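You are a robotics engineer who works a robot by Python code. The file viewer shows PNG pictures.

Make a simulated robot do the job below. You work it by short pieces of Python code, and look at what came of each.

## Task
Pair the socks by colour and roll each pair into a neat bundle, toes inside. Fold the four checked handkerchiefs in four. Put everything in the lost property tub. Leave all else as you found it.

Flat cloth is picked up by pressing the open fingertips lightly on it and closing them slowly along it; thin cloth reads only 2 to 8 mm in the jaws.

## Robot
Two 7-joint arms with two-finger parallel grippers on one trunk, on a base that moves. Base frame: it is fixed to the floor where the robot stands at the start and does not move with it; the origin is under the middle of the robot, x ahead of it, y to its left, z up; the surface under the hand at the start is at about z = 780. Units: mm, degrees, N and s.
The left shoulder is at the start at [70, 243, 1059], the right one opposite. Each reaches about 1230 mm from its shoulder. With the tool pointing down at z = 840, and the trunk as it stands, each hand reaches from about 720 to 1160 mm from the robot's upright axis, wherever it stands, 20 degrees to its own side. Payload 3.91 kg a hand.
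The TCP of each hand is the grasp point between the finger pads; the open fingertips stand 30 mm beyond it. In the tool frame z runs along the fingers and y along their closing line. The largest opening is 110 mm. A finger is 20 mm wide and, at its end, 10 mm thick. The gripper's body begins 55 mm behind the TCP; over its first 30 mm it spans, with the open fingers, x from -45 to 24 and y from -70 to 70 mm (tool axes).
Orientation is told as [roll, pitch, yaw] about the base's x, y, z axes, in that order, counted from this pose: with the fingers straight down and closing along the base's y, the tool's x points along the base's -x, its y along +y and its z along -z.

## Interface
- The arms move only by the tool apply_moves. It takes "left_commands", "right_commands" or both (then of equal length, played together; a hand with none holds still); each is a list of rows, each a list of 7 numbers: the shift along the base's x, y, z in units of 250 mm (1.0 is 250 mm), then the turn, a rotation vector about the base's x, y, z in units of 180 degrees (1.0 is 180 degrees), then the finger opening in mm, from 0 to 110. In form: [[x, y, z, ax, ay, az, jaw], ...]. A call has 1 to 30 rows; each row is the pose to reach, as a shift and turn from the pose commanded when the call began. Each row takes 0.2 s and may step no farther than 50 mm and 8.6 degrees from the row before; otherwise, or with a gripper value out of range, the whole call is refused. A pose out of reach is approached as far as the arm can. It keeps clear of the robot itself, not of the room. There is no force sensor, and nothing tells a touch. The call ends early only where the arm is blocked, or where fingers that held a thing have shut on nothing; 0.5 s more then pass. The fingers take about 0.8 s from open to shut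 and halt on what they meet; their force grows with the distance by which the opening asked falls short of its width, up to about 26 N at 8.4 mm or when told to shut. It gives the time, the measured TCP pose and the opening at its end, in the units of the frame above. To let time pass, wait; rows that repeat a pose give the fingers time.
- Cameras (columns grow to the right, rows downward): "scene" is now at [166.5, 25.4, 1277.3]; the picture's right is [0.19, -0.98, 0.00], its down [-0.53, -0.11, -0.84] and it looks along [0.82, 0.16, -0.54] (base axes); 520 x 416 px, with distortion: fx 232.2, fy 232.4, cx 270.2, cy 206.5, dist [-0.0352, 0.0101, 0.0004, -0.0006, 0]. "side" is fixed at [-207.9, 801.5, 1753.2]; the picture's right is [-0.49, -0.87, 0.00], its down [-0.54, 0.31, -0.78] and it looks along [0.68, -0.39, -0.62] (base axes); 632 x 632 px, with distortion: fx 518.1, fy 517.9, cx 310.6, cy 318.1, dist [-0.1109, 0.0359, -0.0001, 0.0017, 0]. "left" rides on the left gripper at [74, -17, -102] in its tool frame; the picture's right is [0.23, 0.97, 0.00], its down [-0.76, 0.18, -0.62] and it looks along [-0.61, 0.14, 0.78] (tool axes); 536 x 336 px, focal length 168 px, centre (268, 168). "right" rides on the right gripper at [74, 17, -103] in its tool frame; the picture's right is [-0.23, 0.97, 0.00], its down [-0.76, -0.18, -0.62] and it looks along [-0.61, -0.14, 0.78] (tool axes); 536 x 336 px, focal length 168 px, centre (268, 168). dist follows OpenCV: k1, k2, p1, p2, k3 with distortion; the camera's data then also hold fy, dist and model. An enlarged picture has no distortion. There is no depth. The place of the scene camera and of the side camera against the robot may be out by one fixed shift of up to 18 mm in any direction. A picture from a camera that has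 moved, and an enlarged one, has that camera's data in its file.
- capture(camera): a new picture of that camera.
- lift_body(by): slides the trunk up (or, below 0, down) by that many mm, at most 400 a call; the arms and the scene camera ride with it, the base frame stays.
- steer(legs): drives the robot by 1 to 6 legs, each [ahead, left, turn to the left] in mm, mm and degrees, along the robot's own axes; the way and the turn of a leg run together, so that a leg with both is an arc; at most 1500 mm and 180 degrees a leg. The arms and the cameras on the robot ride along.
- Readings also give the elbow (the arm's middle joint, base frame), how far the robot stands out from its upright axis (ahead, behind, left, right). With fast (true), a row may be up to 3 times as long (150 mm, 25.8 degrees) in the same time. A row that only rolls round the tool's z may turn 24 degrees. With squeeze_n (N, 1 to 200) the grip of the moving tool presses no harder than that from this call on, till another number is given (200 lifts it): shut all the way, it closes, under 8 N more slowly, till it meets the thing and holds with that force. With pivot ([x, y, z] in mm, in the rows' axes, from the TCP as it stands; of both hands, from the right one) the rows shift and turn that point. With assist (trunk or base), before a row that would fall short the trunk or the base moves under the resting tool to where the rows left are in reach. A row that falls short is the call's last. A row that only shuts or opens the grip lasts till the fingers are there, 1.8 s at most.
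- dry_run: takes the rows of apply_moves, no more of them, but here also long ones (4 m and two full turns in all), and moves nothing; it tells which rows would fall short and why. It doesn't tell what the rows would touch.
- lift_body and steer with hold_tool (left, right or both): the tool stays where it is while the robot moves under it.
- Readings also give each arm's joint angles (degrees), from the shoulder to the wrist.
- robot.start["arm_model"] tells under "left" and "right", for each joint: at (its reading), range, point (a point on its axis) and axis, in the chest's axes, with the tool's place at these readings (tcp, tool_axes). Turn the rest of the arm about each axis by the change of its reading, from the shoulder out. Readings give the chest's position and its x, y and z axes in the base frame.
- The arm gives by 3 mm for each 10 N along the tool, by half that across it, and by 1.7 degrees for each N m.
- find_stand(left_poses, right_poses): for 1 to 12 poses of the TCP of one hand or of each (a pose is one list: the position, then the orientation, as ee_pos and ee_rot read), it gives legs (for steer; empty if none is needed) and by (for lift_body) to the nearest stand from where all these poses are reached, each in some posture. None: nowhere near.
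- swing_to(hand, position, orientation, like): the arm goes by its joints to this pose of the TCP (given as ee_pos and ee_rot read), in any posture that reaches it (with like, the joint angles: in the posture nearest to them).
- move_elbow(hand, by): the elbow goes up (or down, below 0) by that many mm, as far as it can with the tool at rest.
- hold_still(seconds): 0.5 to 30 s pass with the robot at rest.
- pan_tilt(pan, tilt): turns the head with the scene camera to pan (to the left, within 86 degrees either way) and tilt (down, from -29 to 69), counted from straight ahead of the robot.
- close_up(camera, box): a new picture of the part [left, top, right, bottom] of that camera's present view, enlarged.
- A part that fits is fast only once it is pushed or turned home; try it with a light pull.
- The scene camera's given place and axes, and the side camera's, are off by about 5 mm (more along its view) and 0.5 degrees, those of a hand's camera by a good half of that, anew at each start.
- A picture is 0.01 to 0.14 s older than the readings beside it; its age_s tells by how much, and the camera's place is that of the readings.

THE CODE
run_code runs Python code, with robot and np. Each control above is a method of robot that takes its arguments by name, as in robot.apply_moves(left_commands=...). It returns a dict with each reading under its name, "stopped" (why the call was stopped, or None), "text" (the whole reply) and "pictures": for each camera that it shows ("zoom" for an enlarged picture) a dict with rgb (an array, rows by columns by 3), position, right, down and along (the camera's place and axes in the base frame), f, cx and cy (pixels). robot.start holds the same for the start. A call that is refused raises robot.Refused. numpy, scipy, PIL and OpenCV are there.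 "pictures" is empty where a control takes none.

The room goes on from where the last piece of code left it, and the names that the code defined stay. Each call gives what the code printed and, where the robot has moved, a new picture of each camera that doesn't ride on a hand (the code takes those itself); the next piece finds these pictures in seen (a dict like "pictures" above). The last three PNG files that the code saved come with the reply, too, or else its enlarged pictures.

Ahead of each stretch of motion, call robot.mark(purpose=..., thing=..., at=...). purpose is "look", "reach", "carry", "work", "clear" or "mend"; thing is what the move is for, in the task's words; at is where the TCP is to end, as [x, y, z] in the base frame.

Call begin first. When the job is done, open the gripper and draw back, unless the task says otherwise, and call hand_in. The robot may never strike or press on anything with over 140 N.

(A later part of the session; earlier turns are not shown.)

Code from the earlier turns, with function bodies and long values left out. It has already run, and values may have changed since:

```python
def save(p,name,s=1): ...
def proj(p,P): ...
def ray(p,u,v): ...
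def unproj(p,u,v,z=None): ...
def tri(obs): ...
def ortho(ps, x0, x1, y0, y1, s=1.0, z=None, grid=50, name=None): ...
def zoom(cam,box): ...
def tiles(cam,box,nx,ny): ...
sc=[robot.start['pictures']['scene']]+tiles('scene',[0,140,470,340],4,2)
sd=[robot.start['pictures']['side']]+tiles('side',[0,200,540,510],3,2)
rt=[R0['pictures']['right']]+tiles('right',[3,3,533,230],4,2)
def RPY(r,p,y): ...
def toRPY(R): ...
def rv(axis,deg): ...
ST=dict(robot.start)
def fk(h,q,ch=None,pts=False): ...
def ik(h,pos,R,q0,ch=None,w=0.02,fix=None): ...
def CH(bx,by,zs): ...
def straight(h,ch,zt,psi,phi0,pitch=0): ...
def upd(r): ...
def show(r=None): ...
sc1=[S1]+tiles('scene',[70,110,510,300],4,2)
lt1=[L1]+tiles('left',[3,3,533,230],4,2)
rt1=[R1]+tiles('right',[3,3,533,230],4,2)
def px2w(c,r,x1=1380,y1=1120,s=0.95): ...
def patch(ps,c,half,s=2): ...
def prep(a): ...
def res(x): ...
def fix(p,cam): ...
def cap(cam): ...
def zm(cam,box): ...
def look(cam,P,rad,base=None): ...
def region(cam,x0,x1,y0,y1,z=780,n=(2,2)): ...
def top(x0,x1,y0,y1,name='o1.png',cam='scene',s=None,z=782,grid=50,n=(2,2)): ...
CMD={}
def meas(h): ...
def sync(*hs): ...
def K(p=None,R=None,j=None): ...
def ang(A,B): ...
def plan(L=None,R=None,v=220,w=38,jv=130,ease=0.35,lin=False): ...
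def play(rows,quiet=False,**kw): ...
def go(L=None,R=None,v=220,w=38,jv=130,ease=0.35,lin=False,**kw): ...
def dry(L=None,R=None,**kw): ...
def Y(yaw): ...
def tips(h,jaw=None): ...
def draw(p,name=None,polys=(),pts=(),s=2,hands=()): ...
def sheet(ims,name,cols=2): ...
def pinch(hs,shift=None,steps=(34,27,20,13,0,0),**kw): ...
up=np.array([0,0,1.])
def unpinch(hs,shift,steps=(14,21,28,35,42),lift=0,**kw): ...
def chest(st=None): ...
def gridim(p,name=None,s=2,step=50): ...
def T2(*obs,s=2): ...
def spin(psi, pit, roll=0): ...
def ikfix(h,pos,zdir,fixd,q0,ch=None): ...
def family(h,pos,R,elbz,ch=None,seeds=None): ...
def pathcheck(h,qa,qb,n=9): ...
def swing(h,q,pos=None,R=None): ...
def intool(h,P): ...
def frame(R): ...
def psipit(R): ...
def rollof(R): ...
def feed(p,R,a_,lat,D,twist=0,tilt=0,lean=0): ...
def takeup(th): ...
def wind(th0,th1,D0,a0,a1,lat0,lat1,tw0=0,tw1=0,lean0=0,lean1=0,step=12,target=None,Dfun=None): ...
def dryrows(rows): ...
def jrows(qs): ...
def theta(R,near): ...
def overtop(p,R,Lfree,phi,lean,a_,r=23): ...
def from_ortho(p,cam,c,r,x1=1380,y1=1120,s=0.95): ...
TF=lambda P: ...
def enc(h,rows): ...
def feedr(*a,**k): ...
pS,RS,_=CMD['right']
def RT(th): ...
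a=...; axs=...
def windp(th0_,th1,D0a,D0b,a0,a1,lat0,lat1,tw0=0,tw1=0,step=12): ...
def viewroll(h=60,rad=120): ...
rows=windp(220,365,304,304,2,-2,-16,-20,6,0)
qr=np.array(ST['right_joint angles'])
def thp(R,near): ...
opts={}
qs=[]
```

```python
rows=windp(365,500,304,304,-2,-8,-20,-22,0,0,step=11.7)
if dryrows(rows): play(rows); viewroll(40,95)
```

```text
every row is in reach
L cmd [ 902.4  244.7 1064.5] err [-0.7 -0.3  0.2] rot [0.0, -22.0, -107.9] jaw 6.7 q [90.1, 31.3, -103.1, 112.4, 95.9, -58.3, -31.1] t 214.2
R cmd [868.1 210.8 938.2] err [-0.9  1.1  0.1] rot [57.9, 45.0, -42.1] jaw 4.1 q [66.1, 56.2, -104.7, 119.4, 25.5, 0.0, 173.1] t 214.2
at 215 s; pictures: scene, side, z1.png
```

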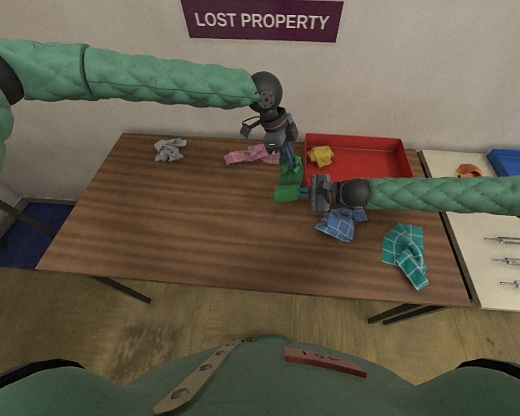

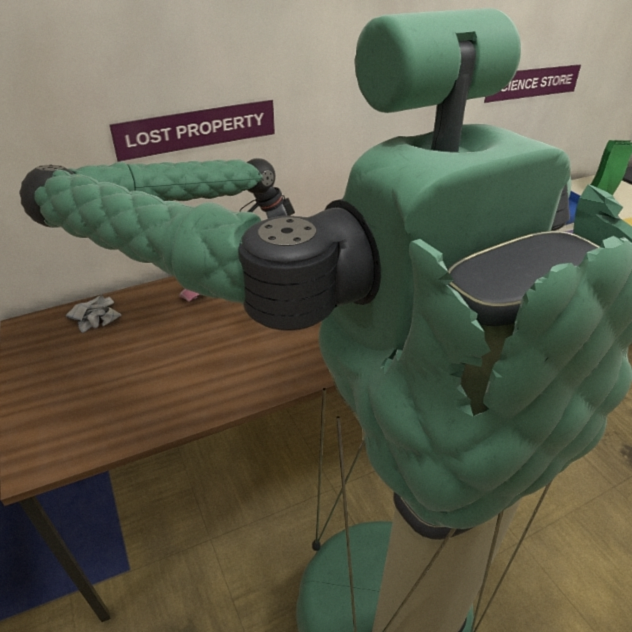

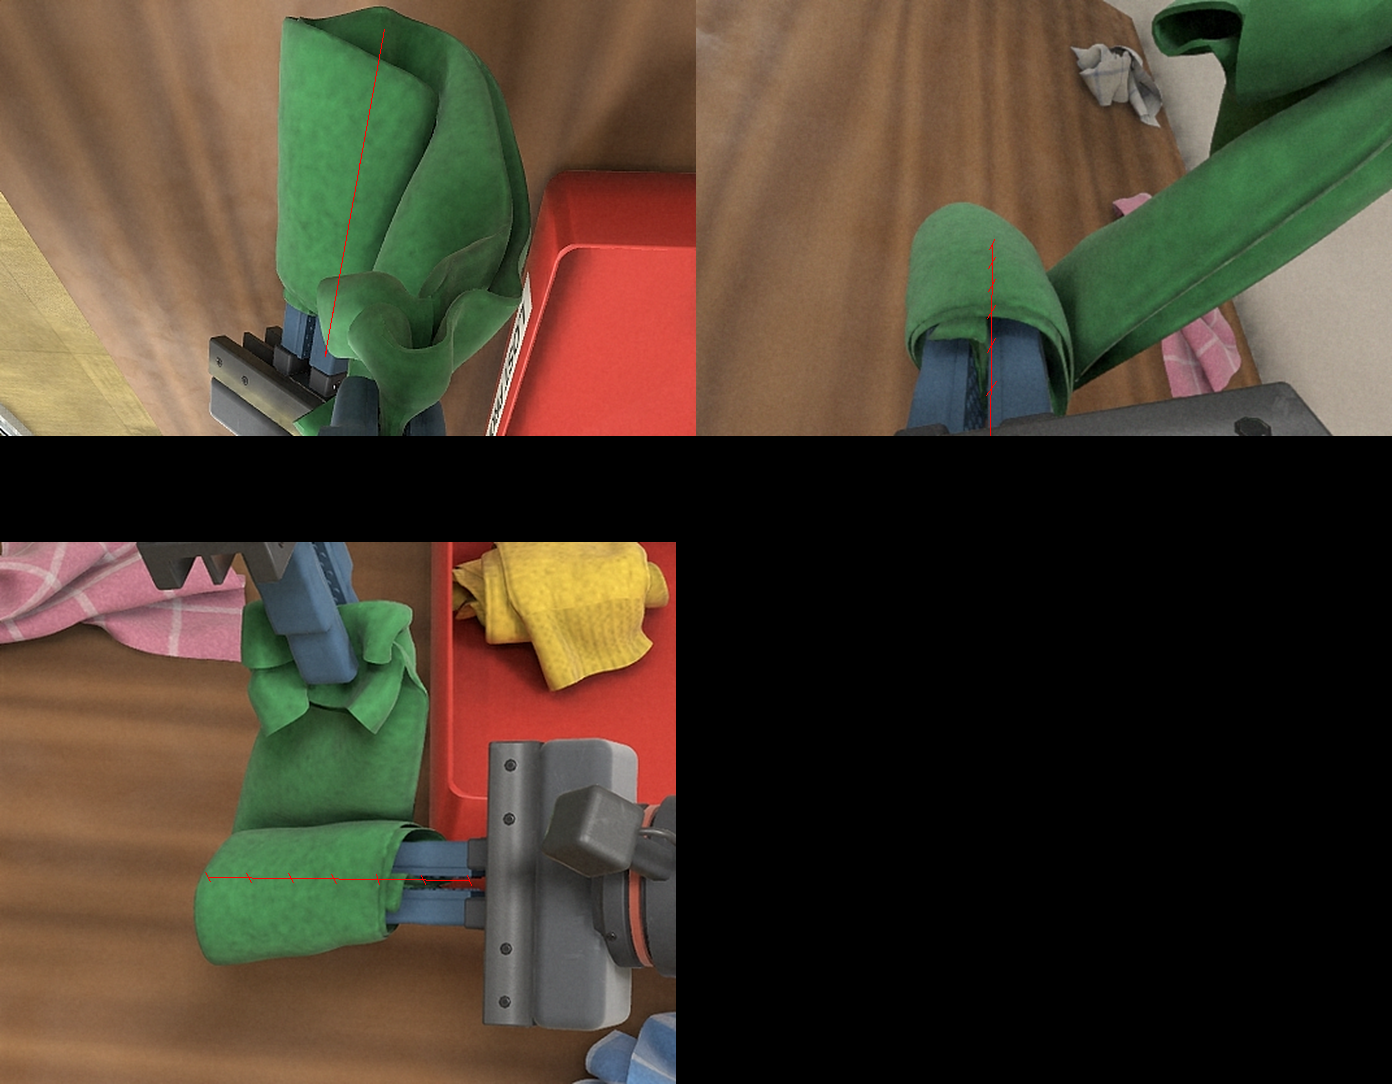

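```python
def overtopm(p,R,Lfree,phi,lean,a_,r=23):
    a,l,u=frame(R); l=-l; f=np.radians(phi); fr=Lfree-r*f
    tip=p+a*a_+r*(np.cos(f)*l+np.sin(f)*u)+fr*(-np.sin(f)*l+np.cos(f)*u)
    k=feedr(p,R,0,0,0,0,0,-lean); return [tip-k[1][:,2]*30,k[1],0.]
N=20; L_=[];R_=[]
for i in range(N):
    s=(i+1)/N; th=500+48*min(1,s*2.2)
    R_.append([pS.copy(),RT(th),0.]); L_.append(overtopm(pS,RS,275-takeup(th)+3*s,132*s**1.5,42*s**1.3,-8+28*min(1,s*1.6),r=24))
rows={'left':L_,'right':R_}
if dryrows(rows): play(rows); viewroll(20,85)
```

```text
every row is in reach
L cmd [821.5 253.8 949.9] err [-0.6  0.4  1.7] rot [42.3, -22.3, -108.1] jaw 6.7 q [67.9, 37.0, -104.7, 129.6, 13.0, -59.5, 13.8] t 219.4
R cmd [868.1 210.8 938.2] err [-0.4 -0.2 -0.7] rot [-18.3, 66.7, -127.6] jaw 4.1 q [72.2, 55.1, -112.2, 119.0, 80.0, 3.8, 168.5] t 219.4
at 221 s; pictures: scene, side, z1.png
```

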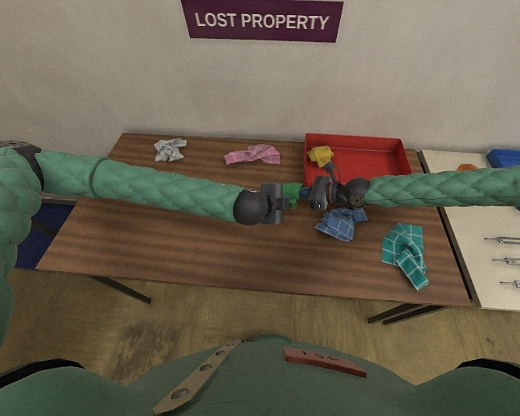

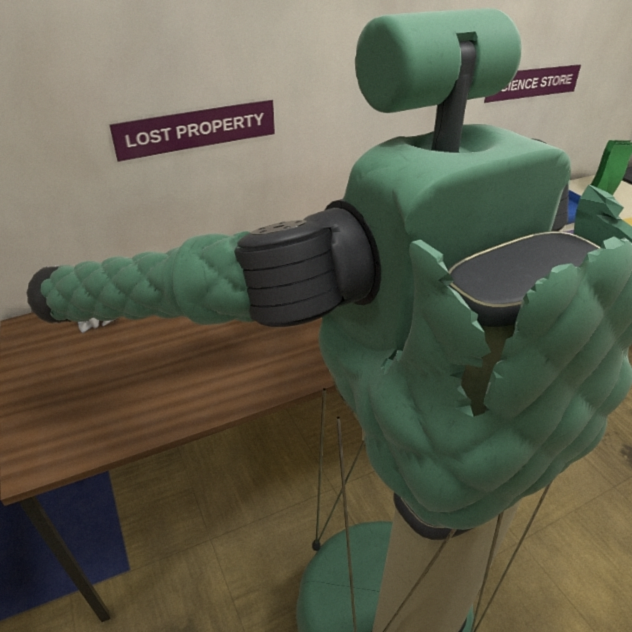

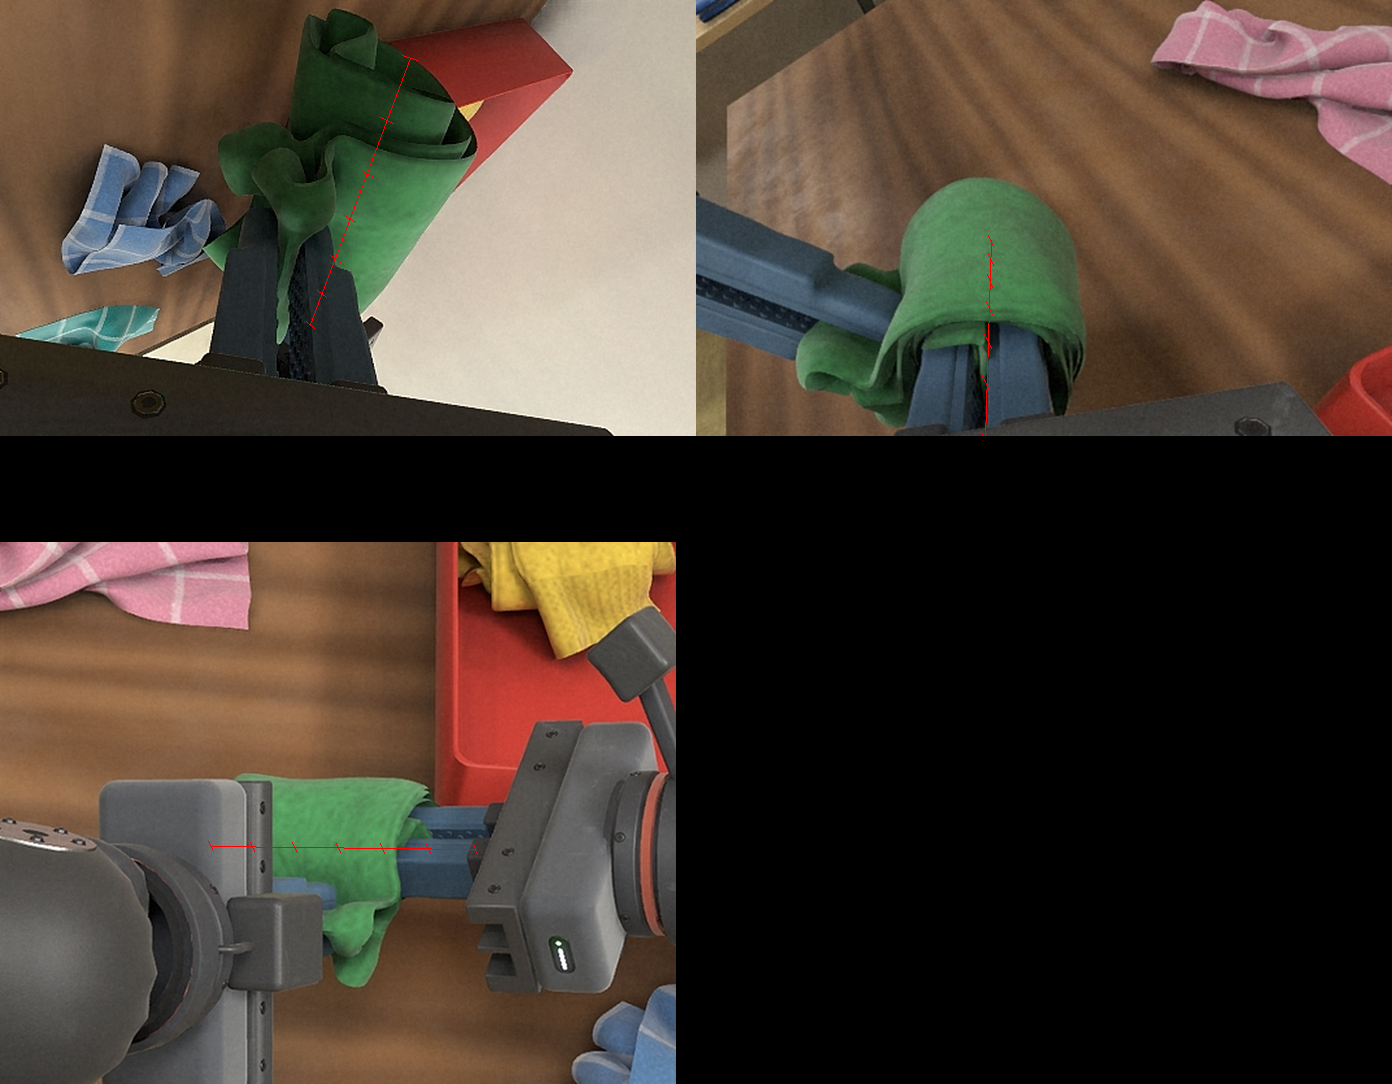

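```python
k=CMD['left']; p0,R0_,_=k; yv=R0_[:,1]; zv=R0_[:,2]; a,l,u=frame(RS)
k1=feedr(pS,RS,40,38,68,0,-6,-28)
KL=[K(p0-yv*8,R0_,22),K(p0-yv*17-u*8+l*2,R0_,40),K(p0-yv*20-u*26+l*6+a*6,R0_,46),K(p0-yv*20-u*22+l*30+a*12,R0_,60),K(pS+a*40+l*62+u*48,k1[1],85),K(k1[0],k1[1],105)]
go(KL,v=70,jv=60)
viewroll(20,85)
```

```text
L cmd [851.5 282.2 986.1] err [-0.6  0.3  1. ] rot [27.0, -17.0, -105.2] jaw 104.7 q [80.2, 37.4, -106.6, 127.6, 41.8, -58.1, 2.7] t 226.1
at 226 s; pictures: scene, side, z1.png
```

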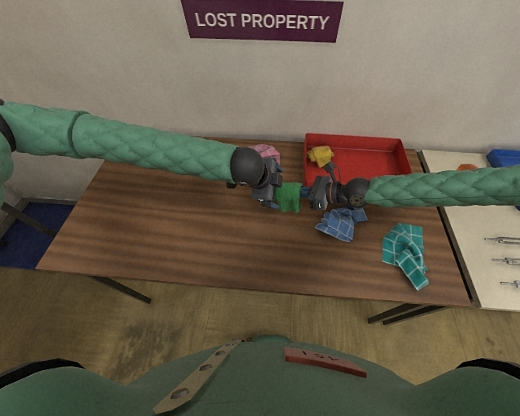

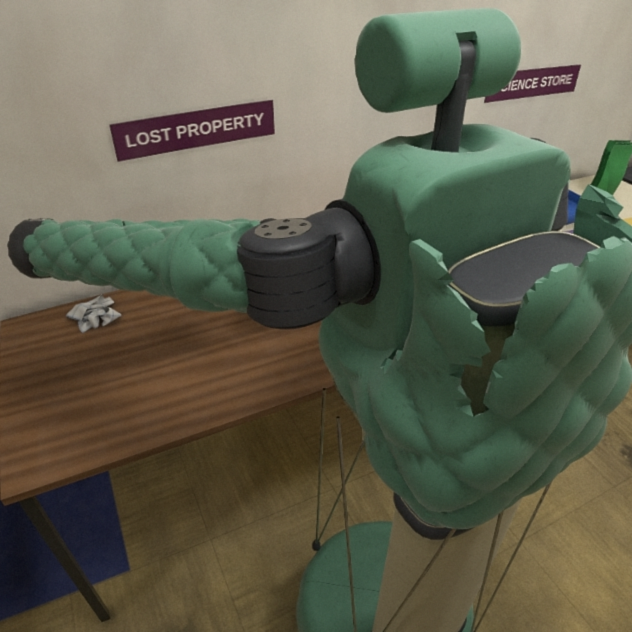

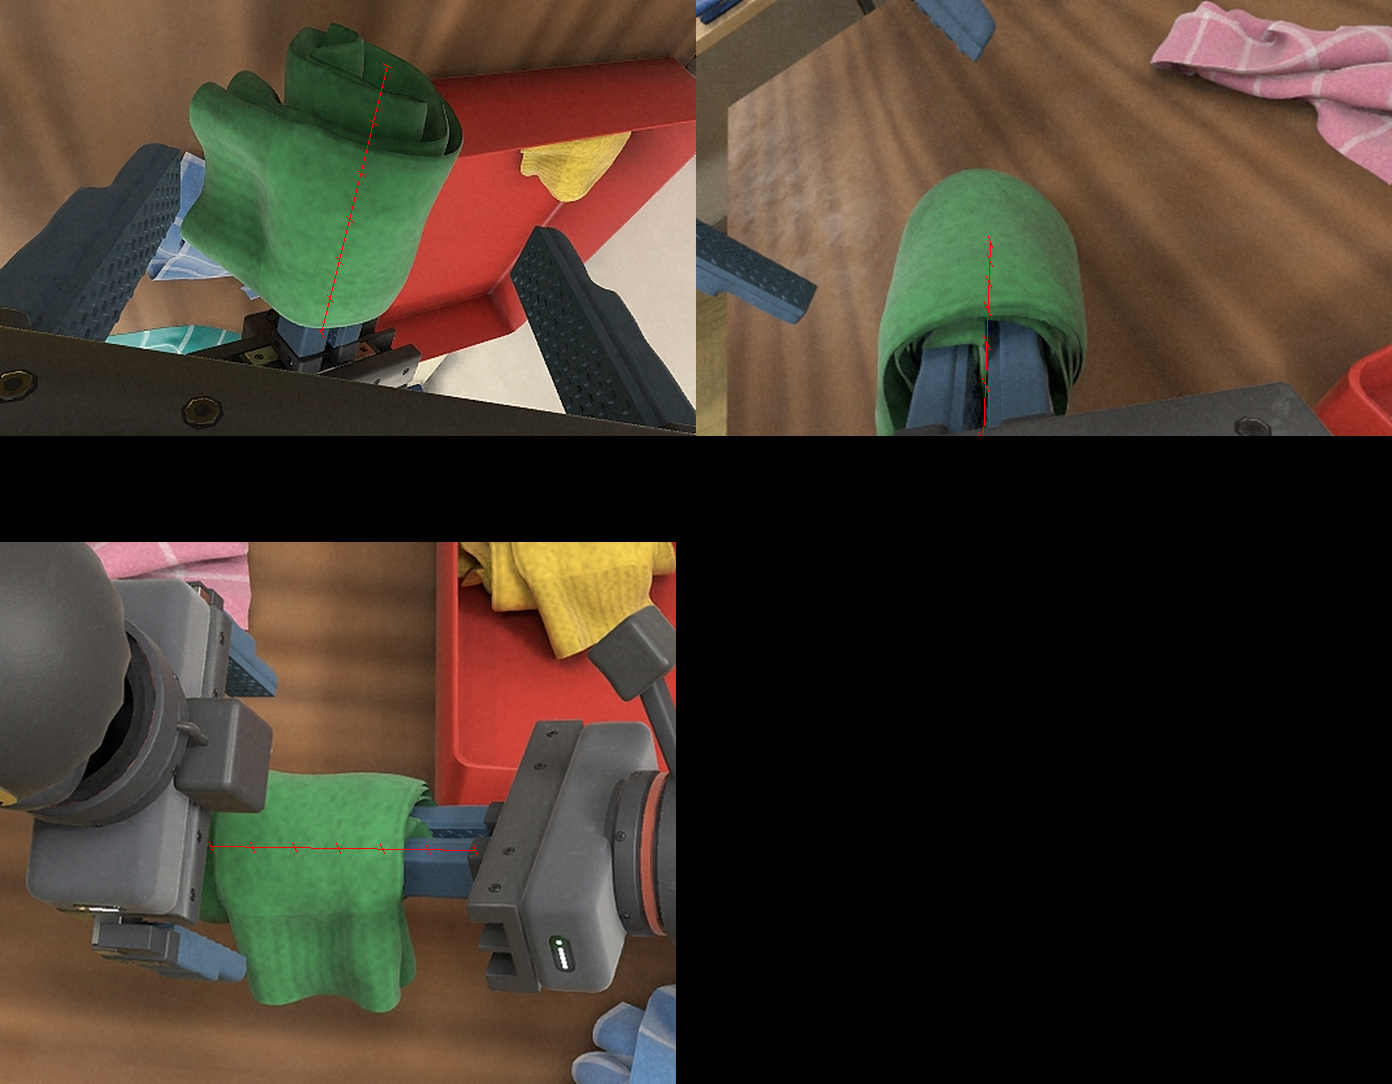

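```python
robot.mark(purpose='reach',thing='green sock bundle',at=list(map(float,pS+a*50)))
k2=feedr(pS,RS,50,16,-3,0,-4,-18); k3=feedr(pS,RS,50,0,0,0,-4,-18)
go([K(k2[0]+u*30+l*12,k2[1],105),K(k2[0],k2[1],105)],v=80)
play({'left':[[k2[0]+(k3[0]-k2[0])*s,k2[1],j] for s,j in ((.25,88),(.5,72),(.75,58),(1,44),(1,30),(1,0),(1,0))]})
robot.mark(purpose='clear',thing='green sock bundle',at=list(map(float,pS-a*85)))
p1,R1,_=CMD['right']
play({'right':[[p1,R1,8.]]*2+[[p1-a*d,R1@rv([0,0,1],-t),8.] for d,t in ((1,6),(3,12),(7,17),(12,20),(18,20))]}); print('left',ST['left_gripper_width'])
viewroll(20,85)
```

```text
L cmd [867.  258.7 916.5] err [-0.9  0.8 -0. ] rot [17.7, -18.4, -106.7] jaw 104.7 q [78.5, 33.0, -109.5, 118.1, 52.8, -50.9, -6.7] t 227.9
L cmd [882.5 254.8 919.3] err [-0.3  1.9 -0.3] rot [17.4, -18.5, -106.6] jaw 18.9 q [79.0, 32.5, -109.1, 116.3, 55.1, -50.2, -8.6] t 230.9
R cmd [862.9 195.  945. ] err [ 0.2  0.2 -0.3] rot [27.2, 64.9, -78.2] jaw 7.0 q [74.8, 56.6, -114.9, 120.1, 72.8, 4.8, 156.3] t 232.8
left 16.6
at 233 s; pictures: scene, side, z1.png
```

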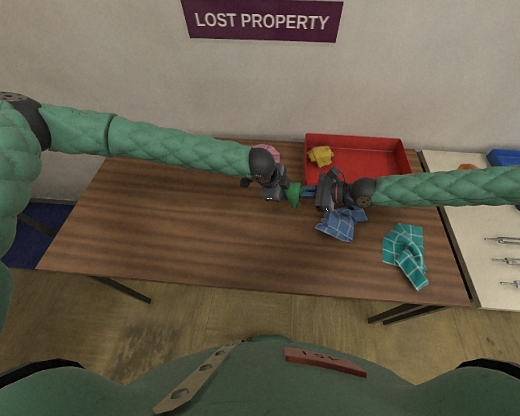

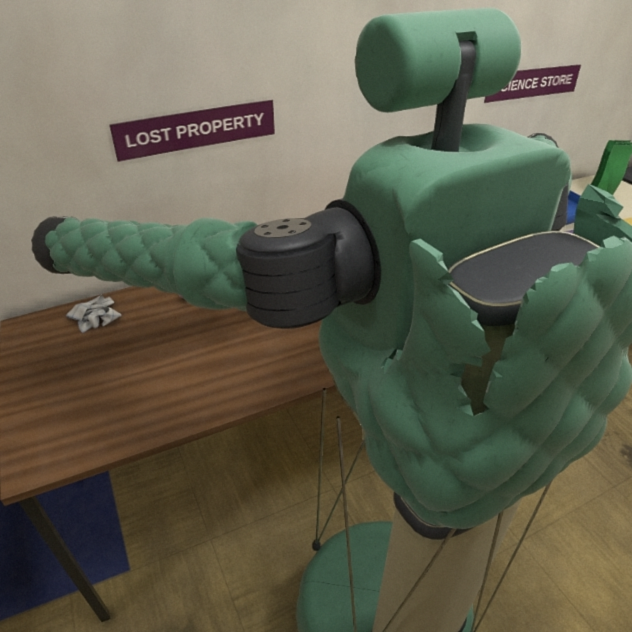

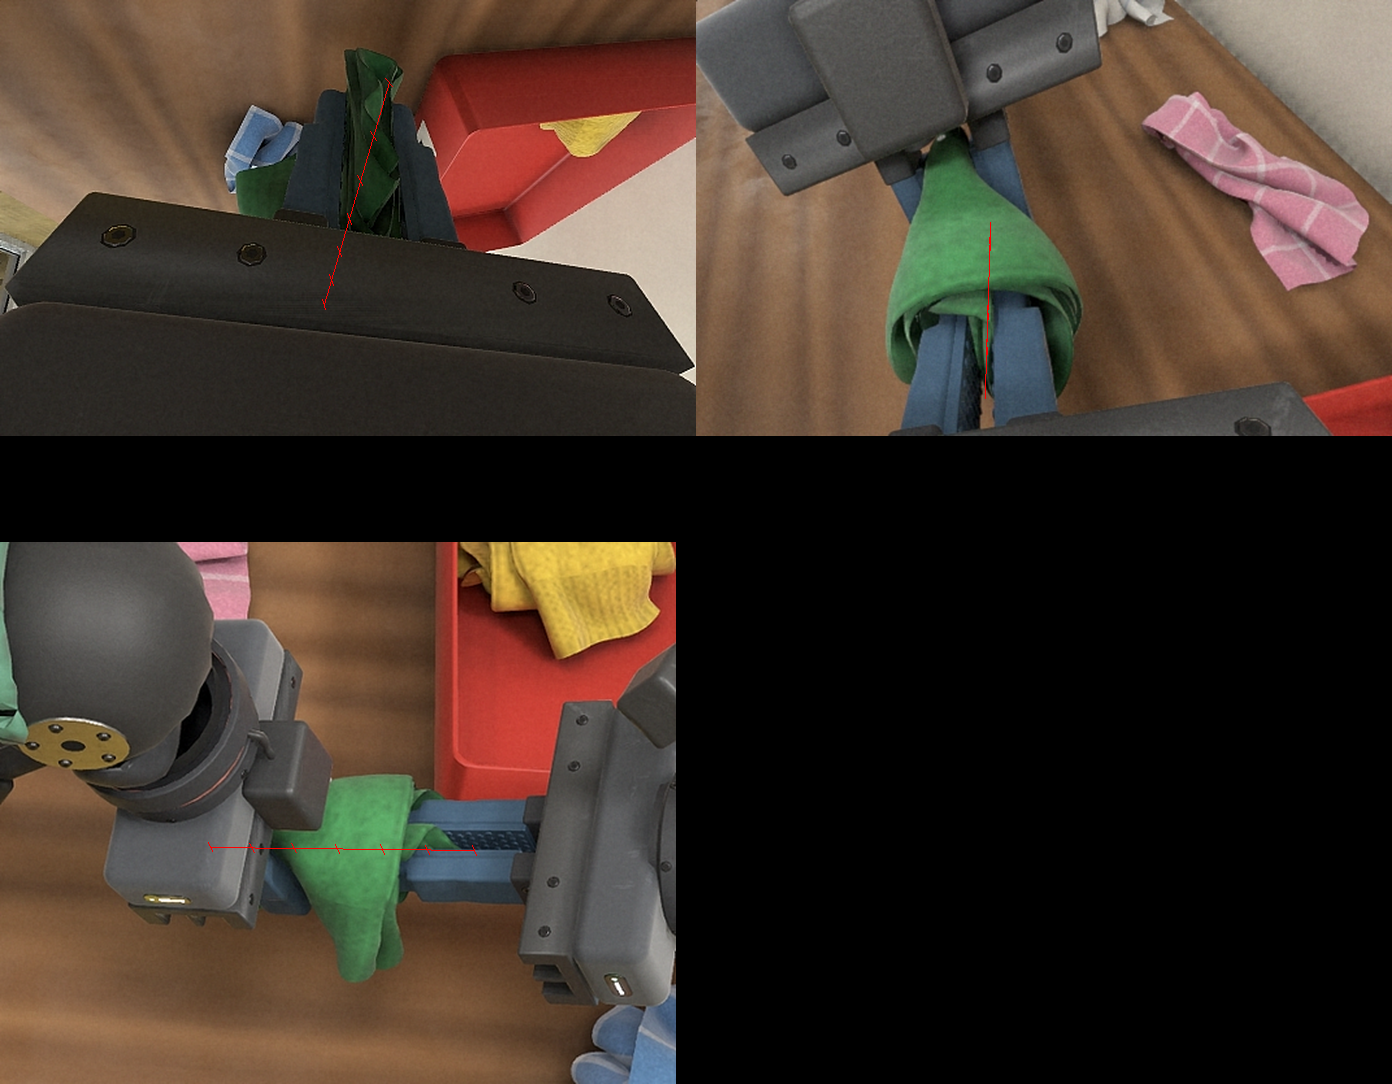

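```python
p2,R2_,_=CMD['right']
play({'right':[[p2-a*d,R2_,8.] for d in (5,13,24,38,52,64,70)]}); print('left',ST['left_gripper_width'])
viewroll(20,85)
```

```text
R cmd [842.7 133.4 971.4] err [-0.6  0.5 -0. ] rot [27.3, 64.9, -78.2] jaw 7.0 q [90.6, 60.7, -132.5, 123.7, 62.6, 11.9, 168.4] t 235.0
left 16.6
at 235 s; pictures: scene, side, z1.png
```

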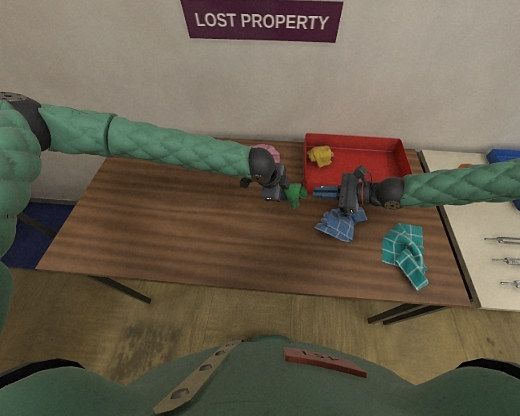

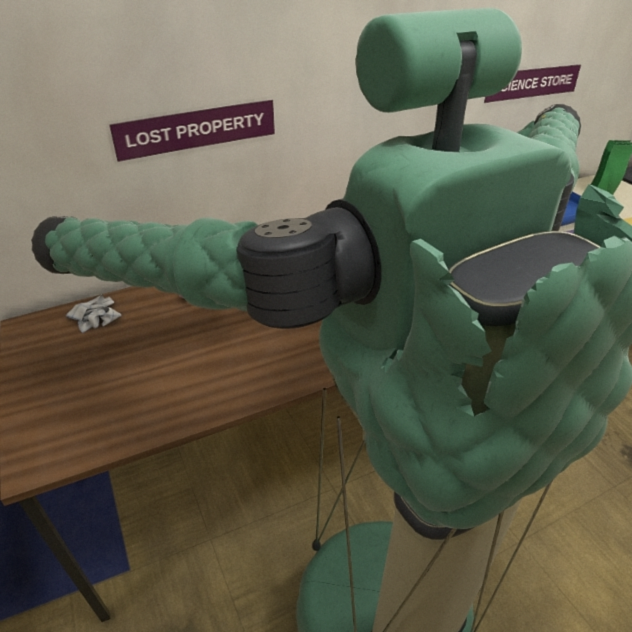

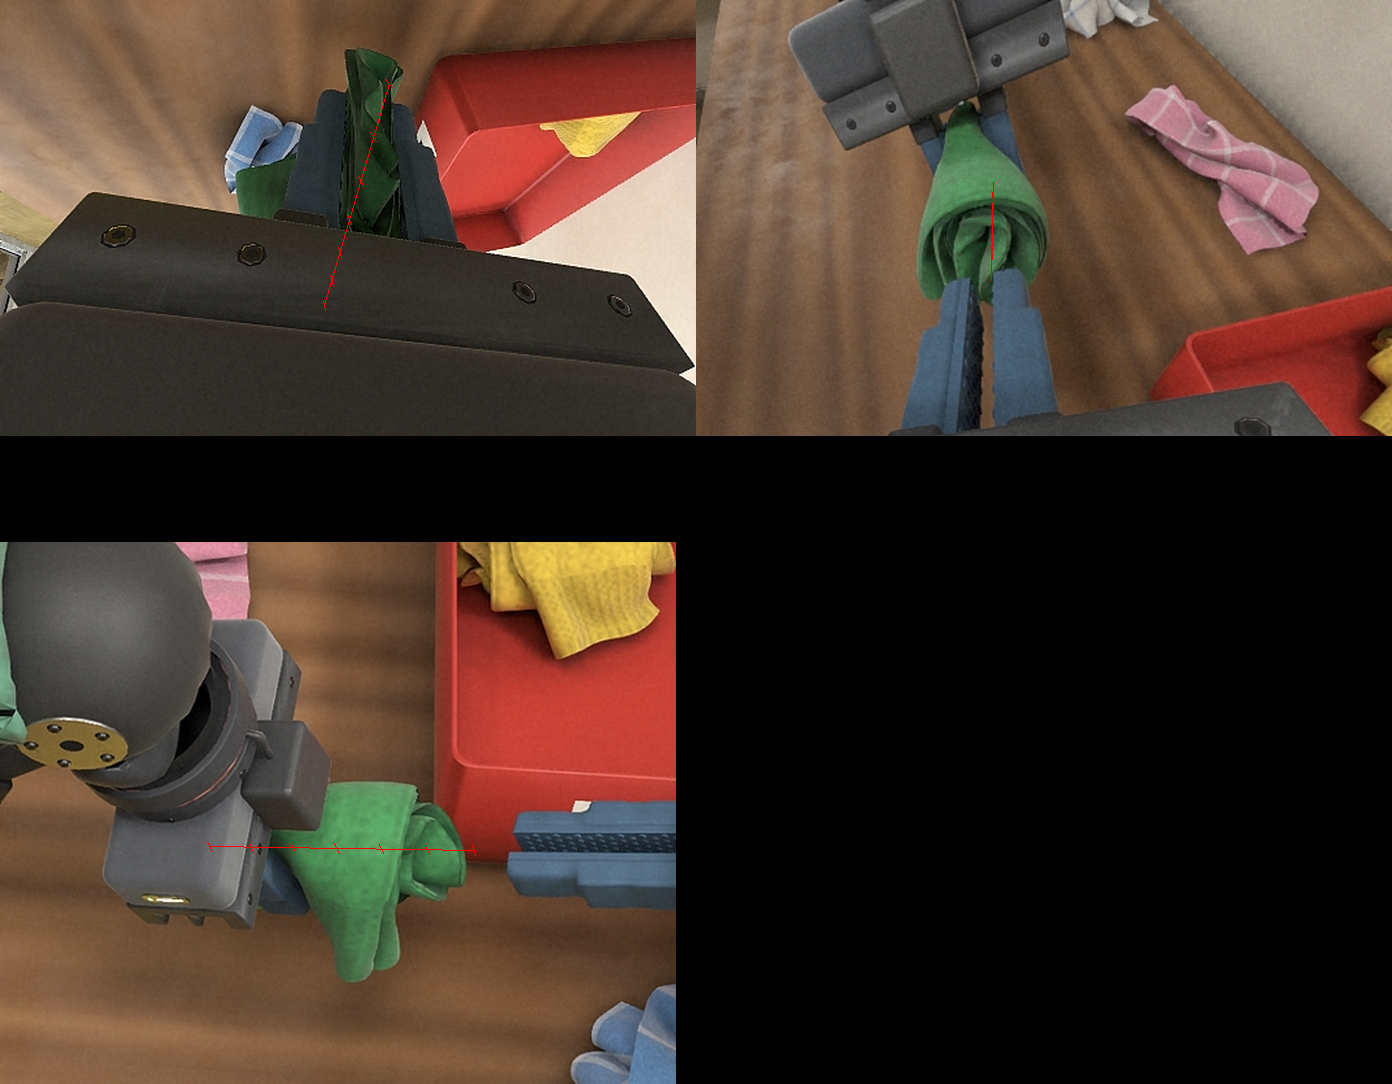

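```python
def fx(ps,cam): return [fix(p,cam) for p in ps]
VW={'S0':fx(sc,'scene'),'sd':fx(sd,'side'),'R0':fx(rt,'right'),'S1':fx(sc1,'scene'),'R1':fx(rt1,'right'),'L1':fx(lt1,'left')}
Tn=look('scene',[720,-180,790],70); 
ims=[ortho(v,580,870,-300,-60,s=2,z=783,grid=50)[0] for v in (VW['S0'],VW['sd'],VW['R0'],VW['S1'],VW['R1'],[Tn])]
sheet(ims,'o1.png',3)
gridim(Tn,'z1.png')
```

```text
at 235 s; pictures: o1.png, z1.png
```

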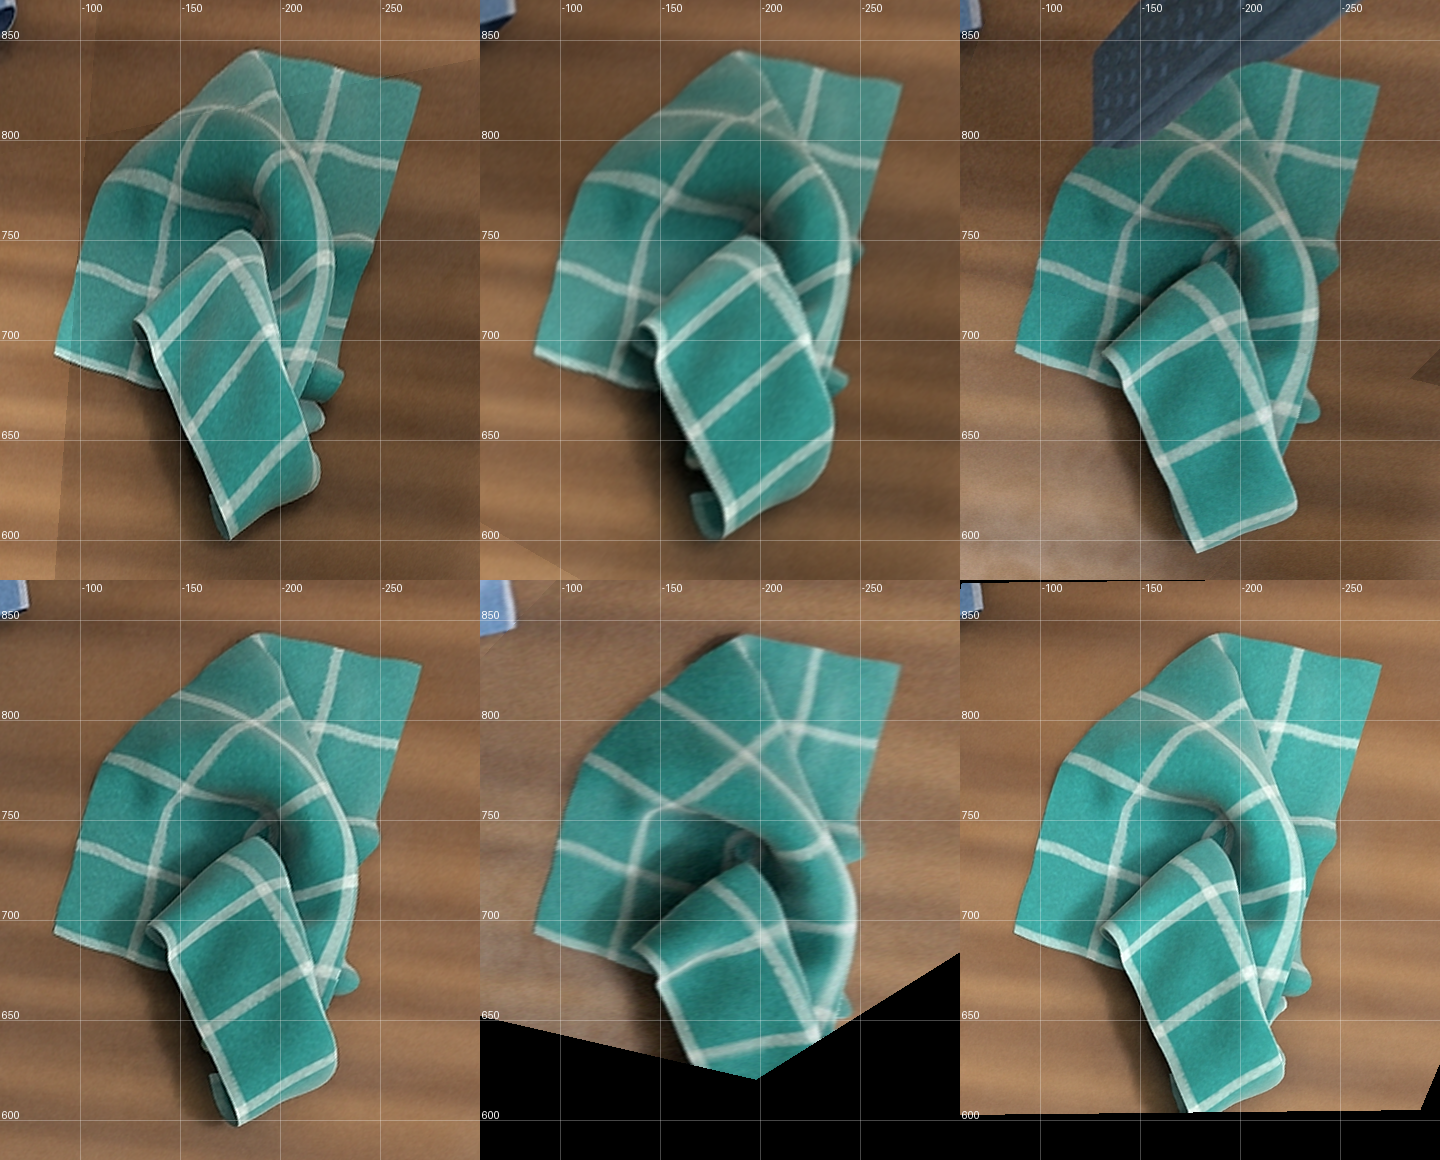

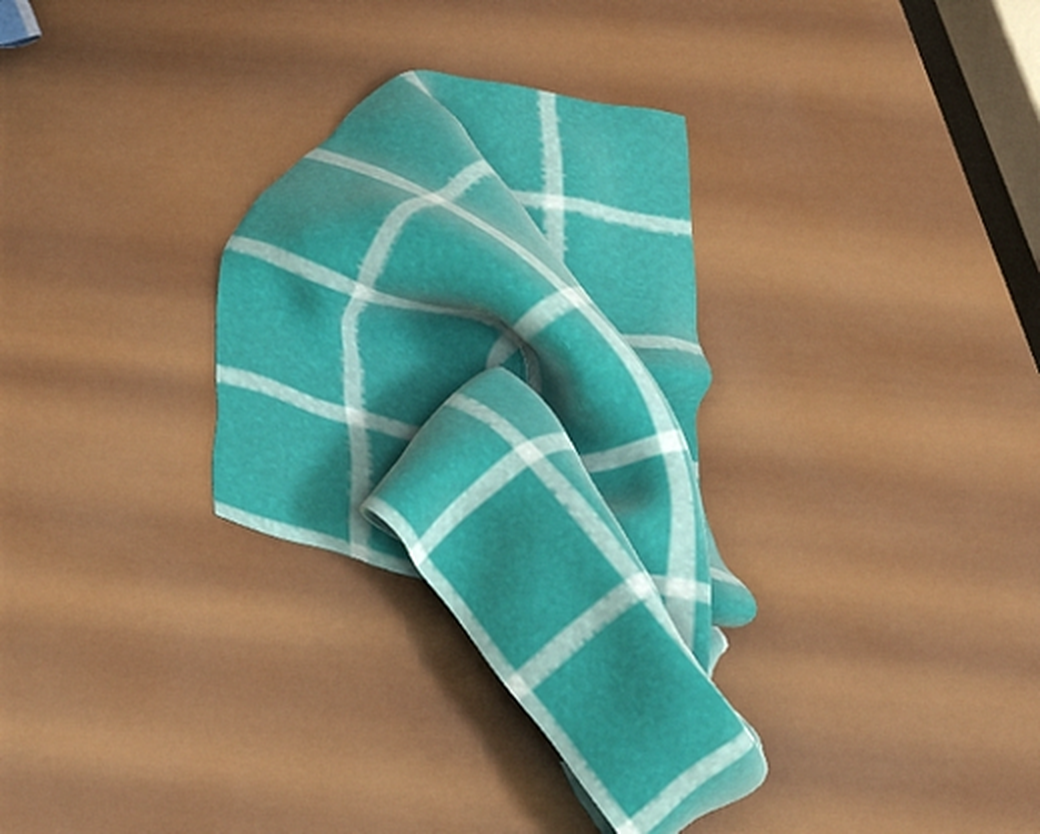

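```python
pR=np.array([790,-230,960.]); qs=family('right',pR,Y(-106),1220,seeds=[(-100,80,-40)]); print(qs)
pathcheck('right',ST['right_joint angles'],qs[0],9)
for pos,R in [((1050,112,822),RPY(40,0,-4)),((1050,128,860),RPY(15,0,-4))]:
    print(family('left',np.array(pos),R,1170,seeds=[(90,-70,60)]))
print(family('left',np.array([705,-105,811]),Y(-106),1150,seeds=[(70,-80,0)]),family('left',np.array([705,-105,811]),Y(74),1150,seeds=[(70,-80,160)]))
```

```text
[array([  -7.6,   75.9,   -8.7,  121.9, -111.1,   83.5,  -40.2])]
0.00 [841.3 133.1 971.9] dev 0 minz 938 maxy 175 wrist [ 787.2  -34.3 1043.5]
0.12 [ 834.3  166.8 1019.4] dev 59 minz 944 maxy 197 wrist [ 792.5  -16.8 1043.9]
0.25 [ 813.3  172.5 1055. ] dev 96 minz 988 maxy 203 wrist [ 797.9  -16.7 1048.6]
0.38 [ 786.   156.4 1066.1] dev 112 minz 988 maxy 193 wrist [ 802.7  -32.6 1056.1]
0.50 [ 762.7  122.5 1050. ] dev 110 minz 963 maxy 168 wrist [ 805.4  -61.8 1066.2]
0.62 [ 751.5   69.4 1013.9] dev 91 minz 951 maxy 127 wrist [ 805.2 -100.5 1079.4]
0.75 [755.5  -7.9 973.5] dev 66 minz 901 maxy 58 wrist [ 801.8 -144.4 1097.1]
0.88 [ 770.9 -110.6  949.3] dev 38 minz 896 maxy -57 wrist [ 796.2 -189.  1120.5]
1.00 [ 790. -230.  960.] dev 0 minz 930 maxy -143 wrist [ 790.  -229.9 1149.9]
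[array([  70.1,  -12. , -108.5,   49.4,   64.9, -102.3,   63.4])]
[array([ 70. ,   1.7, -95.9,  68. ,  66.7, -90.2,  65.5])]
[array([  67.5,  -15. , -110.9,   84.2,   68.5,  -74.2,   -0.2])] []
at 235 s; pictures: none, as the robot has not moved
```

```python
qs=family('right',pR,Y(-106),1310,seeds=[(-100,80,-40)]); print(qs)
robot.mark(purpose='reach',thing='teal handkerchief',at=[812,-250,812])
swing('right',qs[0])
robot.mark(purpose='carry',thing='green sock bundle',at=[1040,110,822])
KL=[K([930,225,965],RPY(15,-10,-70)),K([1015,140,945],RPY(15,-4,-15)),K([1030,118,895],RPY(15,-4,-4)),K([1030,120,852],RPY(18,-4,-4))]
KR=[K(j=15),K(j=25),K(j=34),K(j=34)]
r=dry(KL,KR)
if 'every row' in r['text']:
    go(KL,KR,v=[160,160,120,80])
    B=look('scene',[1060,110,820],90); A=zm('left',[100,3,440,220]); C_=look('side',[1060,110,820],100)
    sheet([draw(x,s=1.2) for x in (A,B)],'z1.png')
```

```text
[array([  24.7,   85.8,  -47.7,  121.9, -106.3,   72.5,  -36.4])]
right swing None [ 790.3 -230.1  959.8] q [24.7, 85.5, -47.4, 121.7, -106.1, 73.1, -36.7] wanted [  24.7   85.8  -47.7  121.9 -106.3   72.5  -36.4] t 240.6
17 rows: every row is in reach
L cmd [1030.  120.  852.] err [-0.7 -0.8  0. ] rot [18.2, -4.0, -4.0] jaw 16.3 q [70.4, 1.3, -98.8, 71.3, 63.5, -90.9, 71.0] t 244.8
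R cmd [ 790.3 -230.1  959.8] err [-0.5  0.6  0. ] rot [-0.2, 0.1, -105.9] jaw 32.9 q [24.7, 85.6, -47.3, 122.2, -106.3, 73.2, -36.3] t 244.8
at 245 s; pictures: scene, side, z1.png
```

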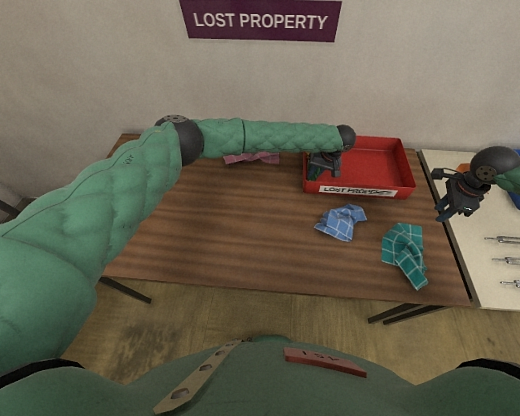

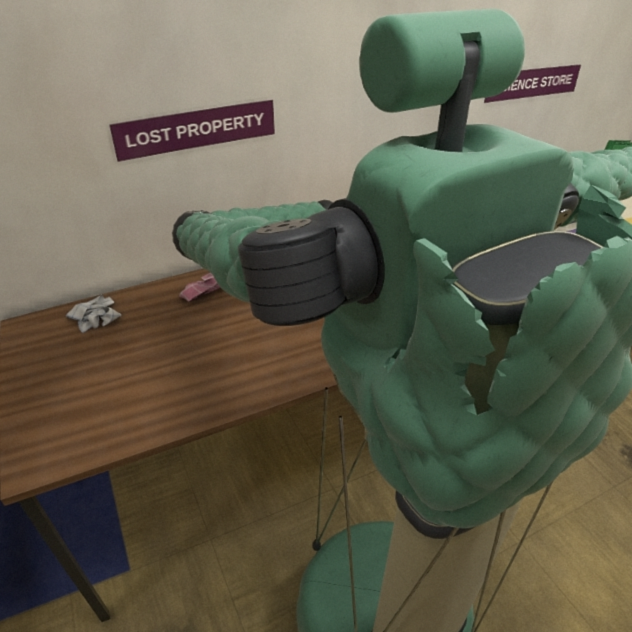

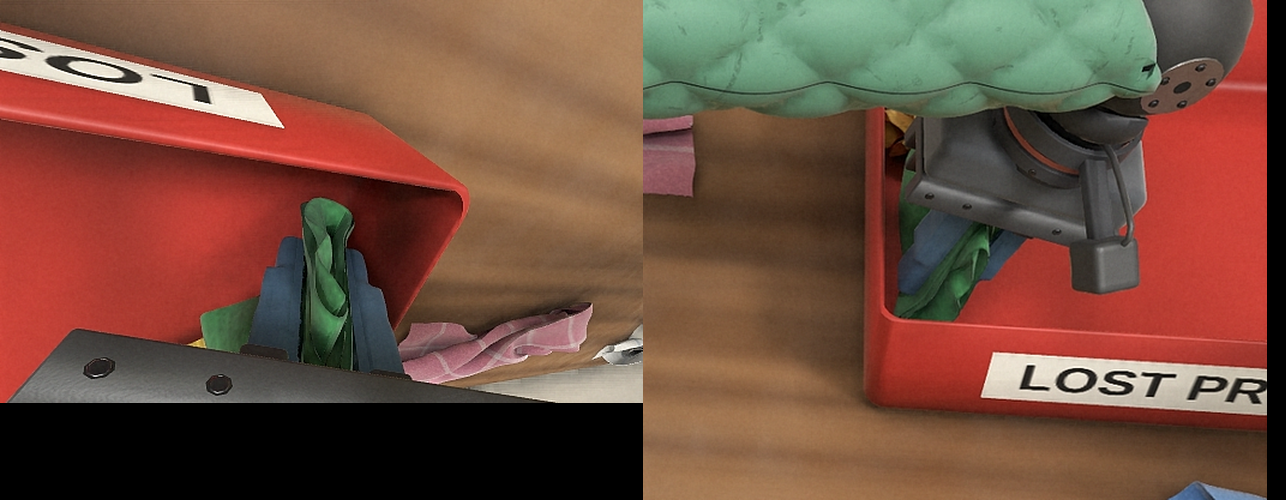

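```python
Rk=RPY(44,-4,-4)
go([K([1029,114,850],RPY(38,-4,-4)),K([1030,110,836],Rk),K([1036,104,824],Rk)],v=40,w=25)
A0=zm('left',[100,3,440,220])
robot.mark(purpose='clear',thing='green sock bundle',at=[990,40,950])
pk=CMD['left'][0].copy()
play({'left':[[pk+np.array([0,-0.36,0.35])*(j-16),Rk,j] for j in (26,38,50,62,72)]})
pk2=CMD['left'][0].copy()
go([K(pk2+[0,-14,8],RPY(36,-4,-4),76),K(pk2+[0,-30,45],RPY(25,-4,-4),76),K([980,30,960],RPY(10,0,-25),60)],v=[60,100,180])
B=look('scene',[1110,90,810],110); A=look('left',[1080,100,810],120)
sheet([draw(x,s=1.3) for x in (A0,A,B)],'z1.png')
```

```text
L cmd [1036.  104.  824.] err [-0.8 -0.1  0.5] rot [43.8, -4.0, -4.2] jaw 16.3 q [69.5, -12.1, -108.6, 52.2, 60.7, -105.4, 67.8] t 247.4
L cmd [1036.    83.8  843.6] err [-0.7  0.3  0.6] rot [43.9, -3.9, -4.2] jaw 72.5 q [70.9, -13.9, -108.8, 51.1, 62.5, -106.4, 67.4] t 248.8
L cmd [980.  30. 960.] err [-0.8  0.2  0.6] rot [10.1, 0.1, -25.1] jaw 59.6 q [75.1, -1.4, -94.2, 78.8, 70.1, -91.5, 56.2] t 251.4
at 251 s; pictures: scene, side, z1.png
```

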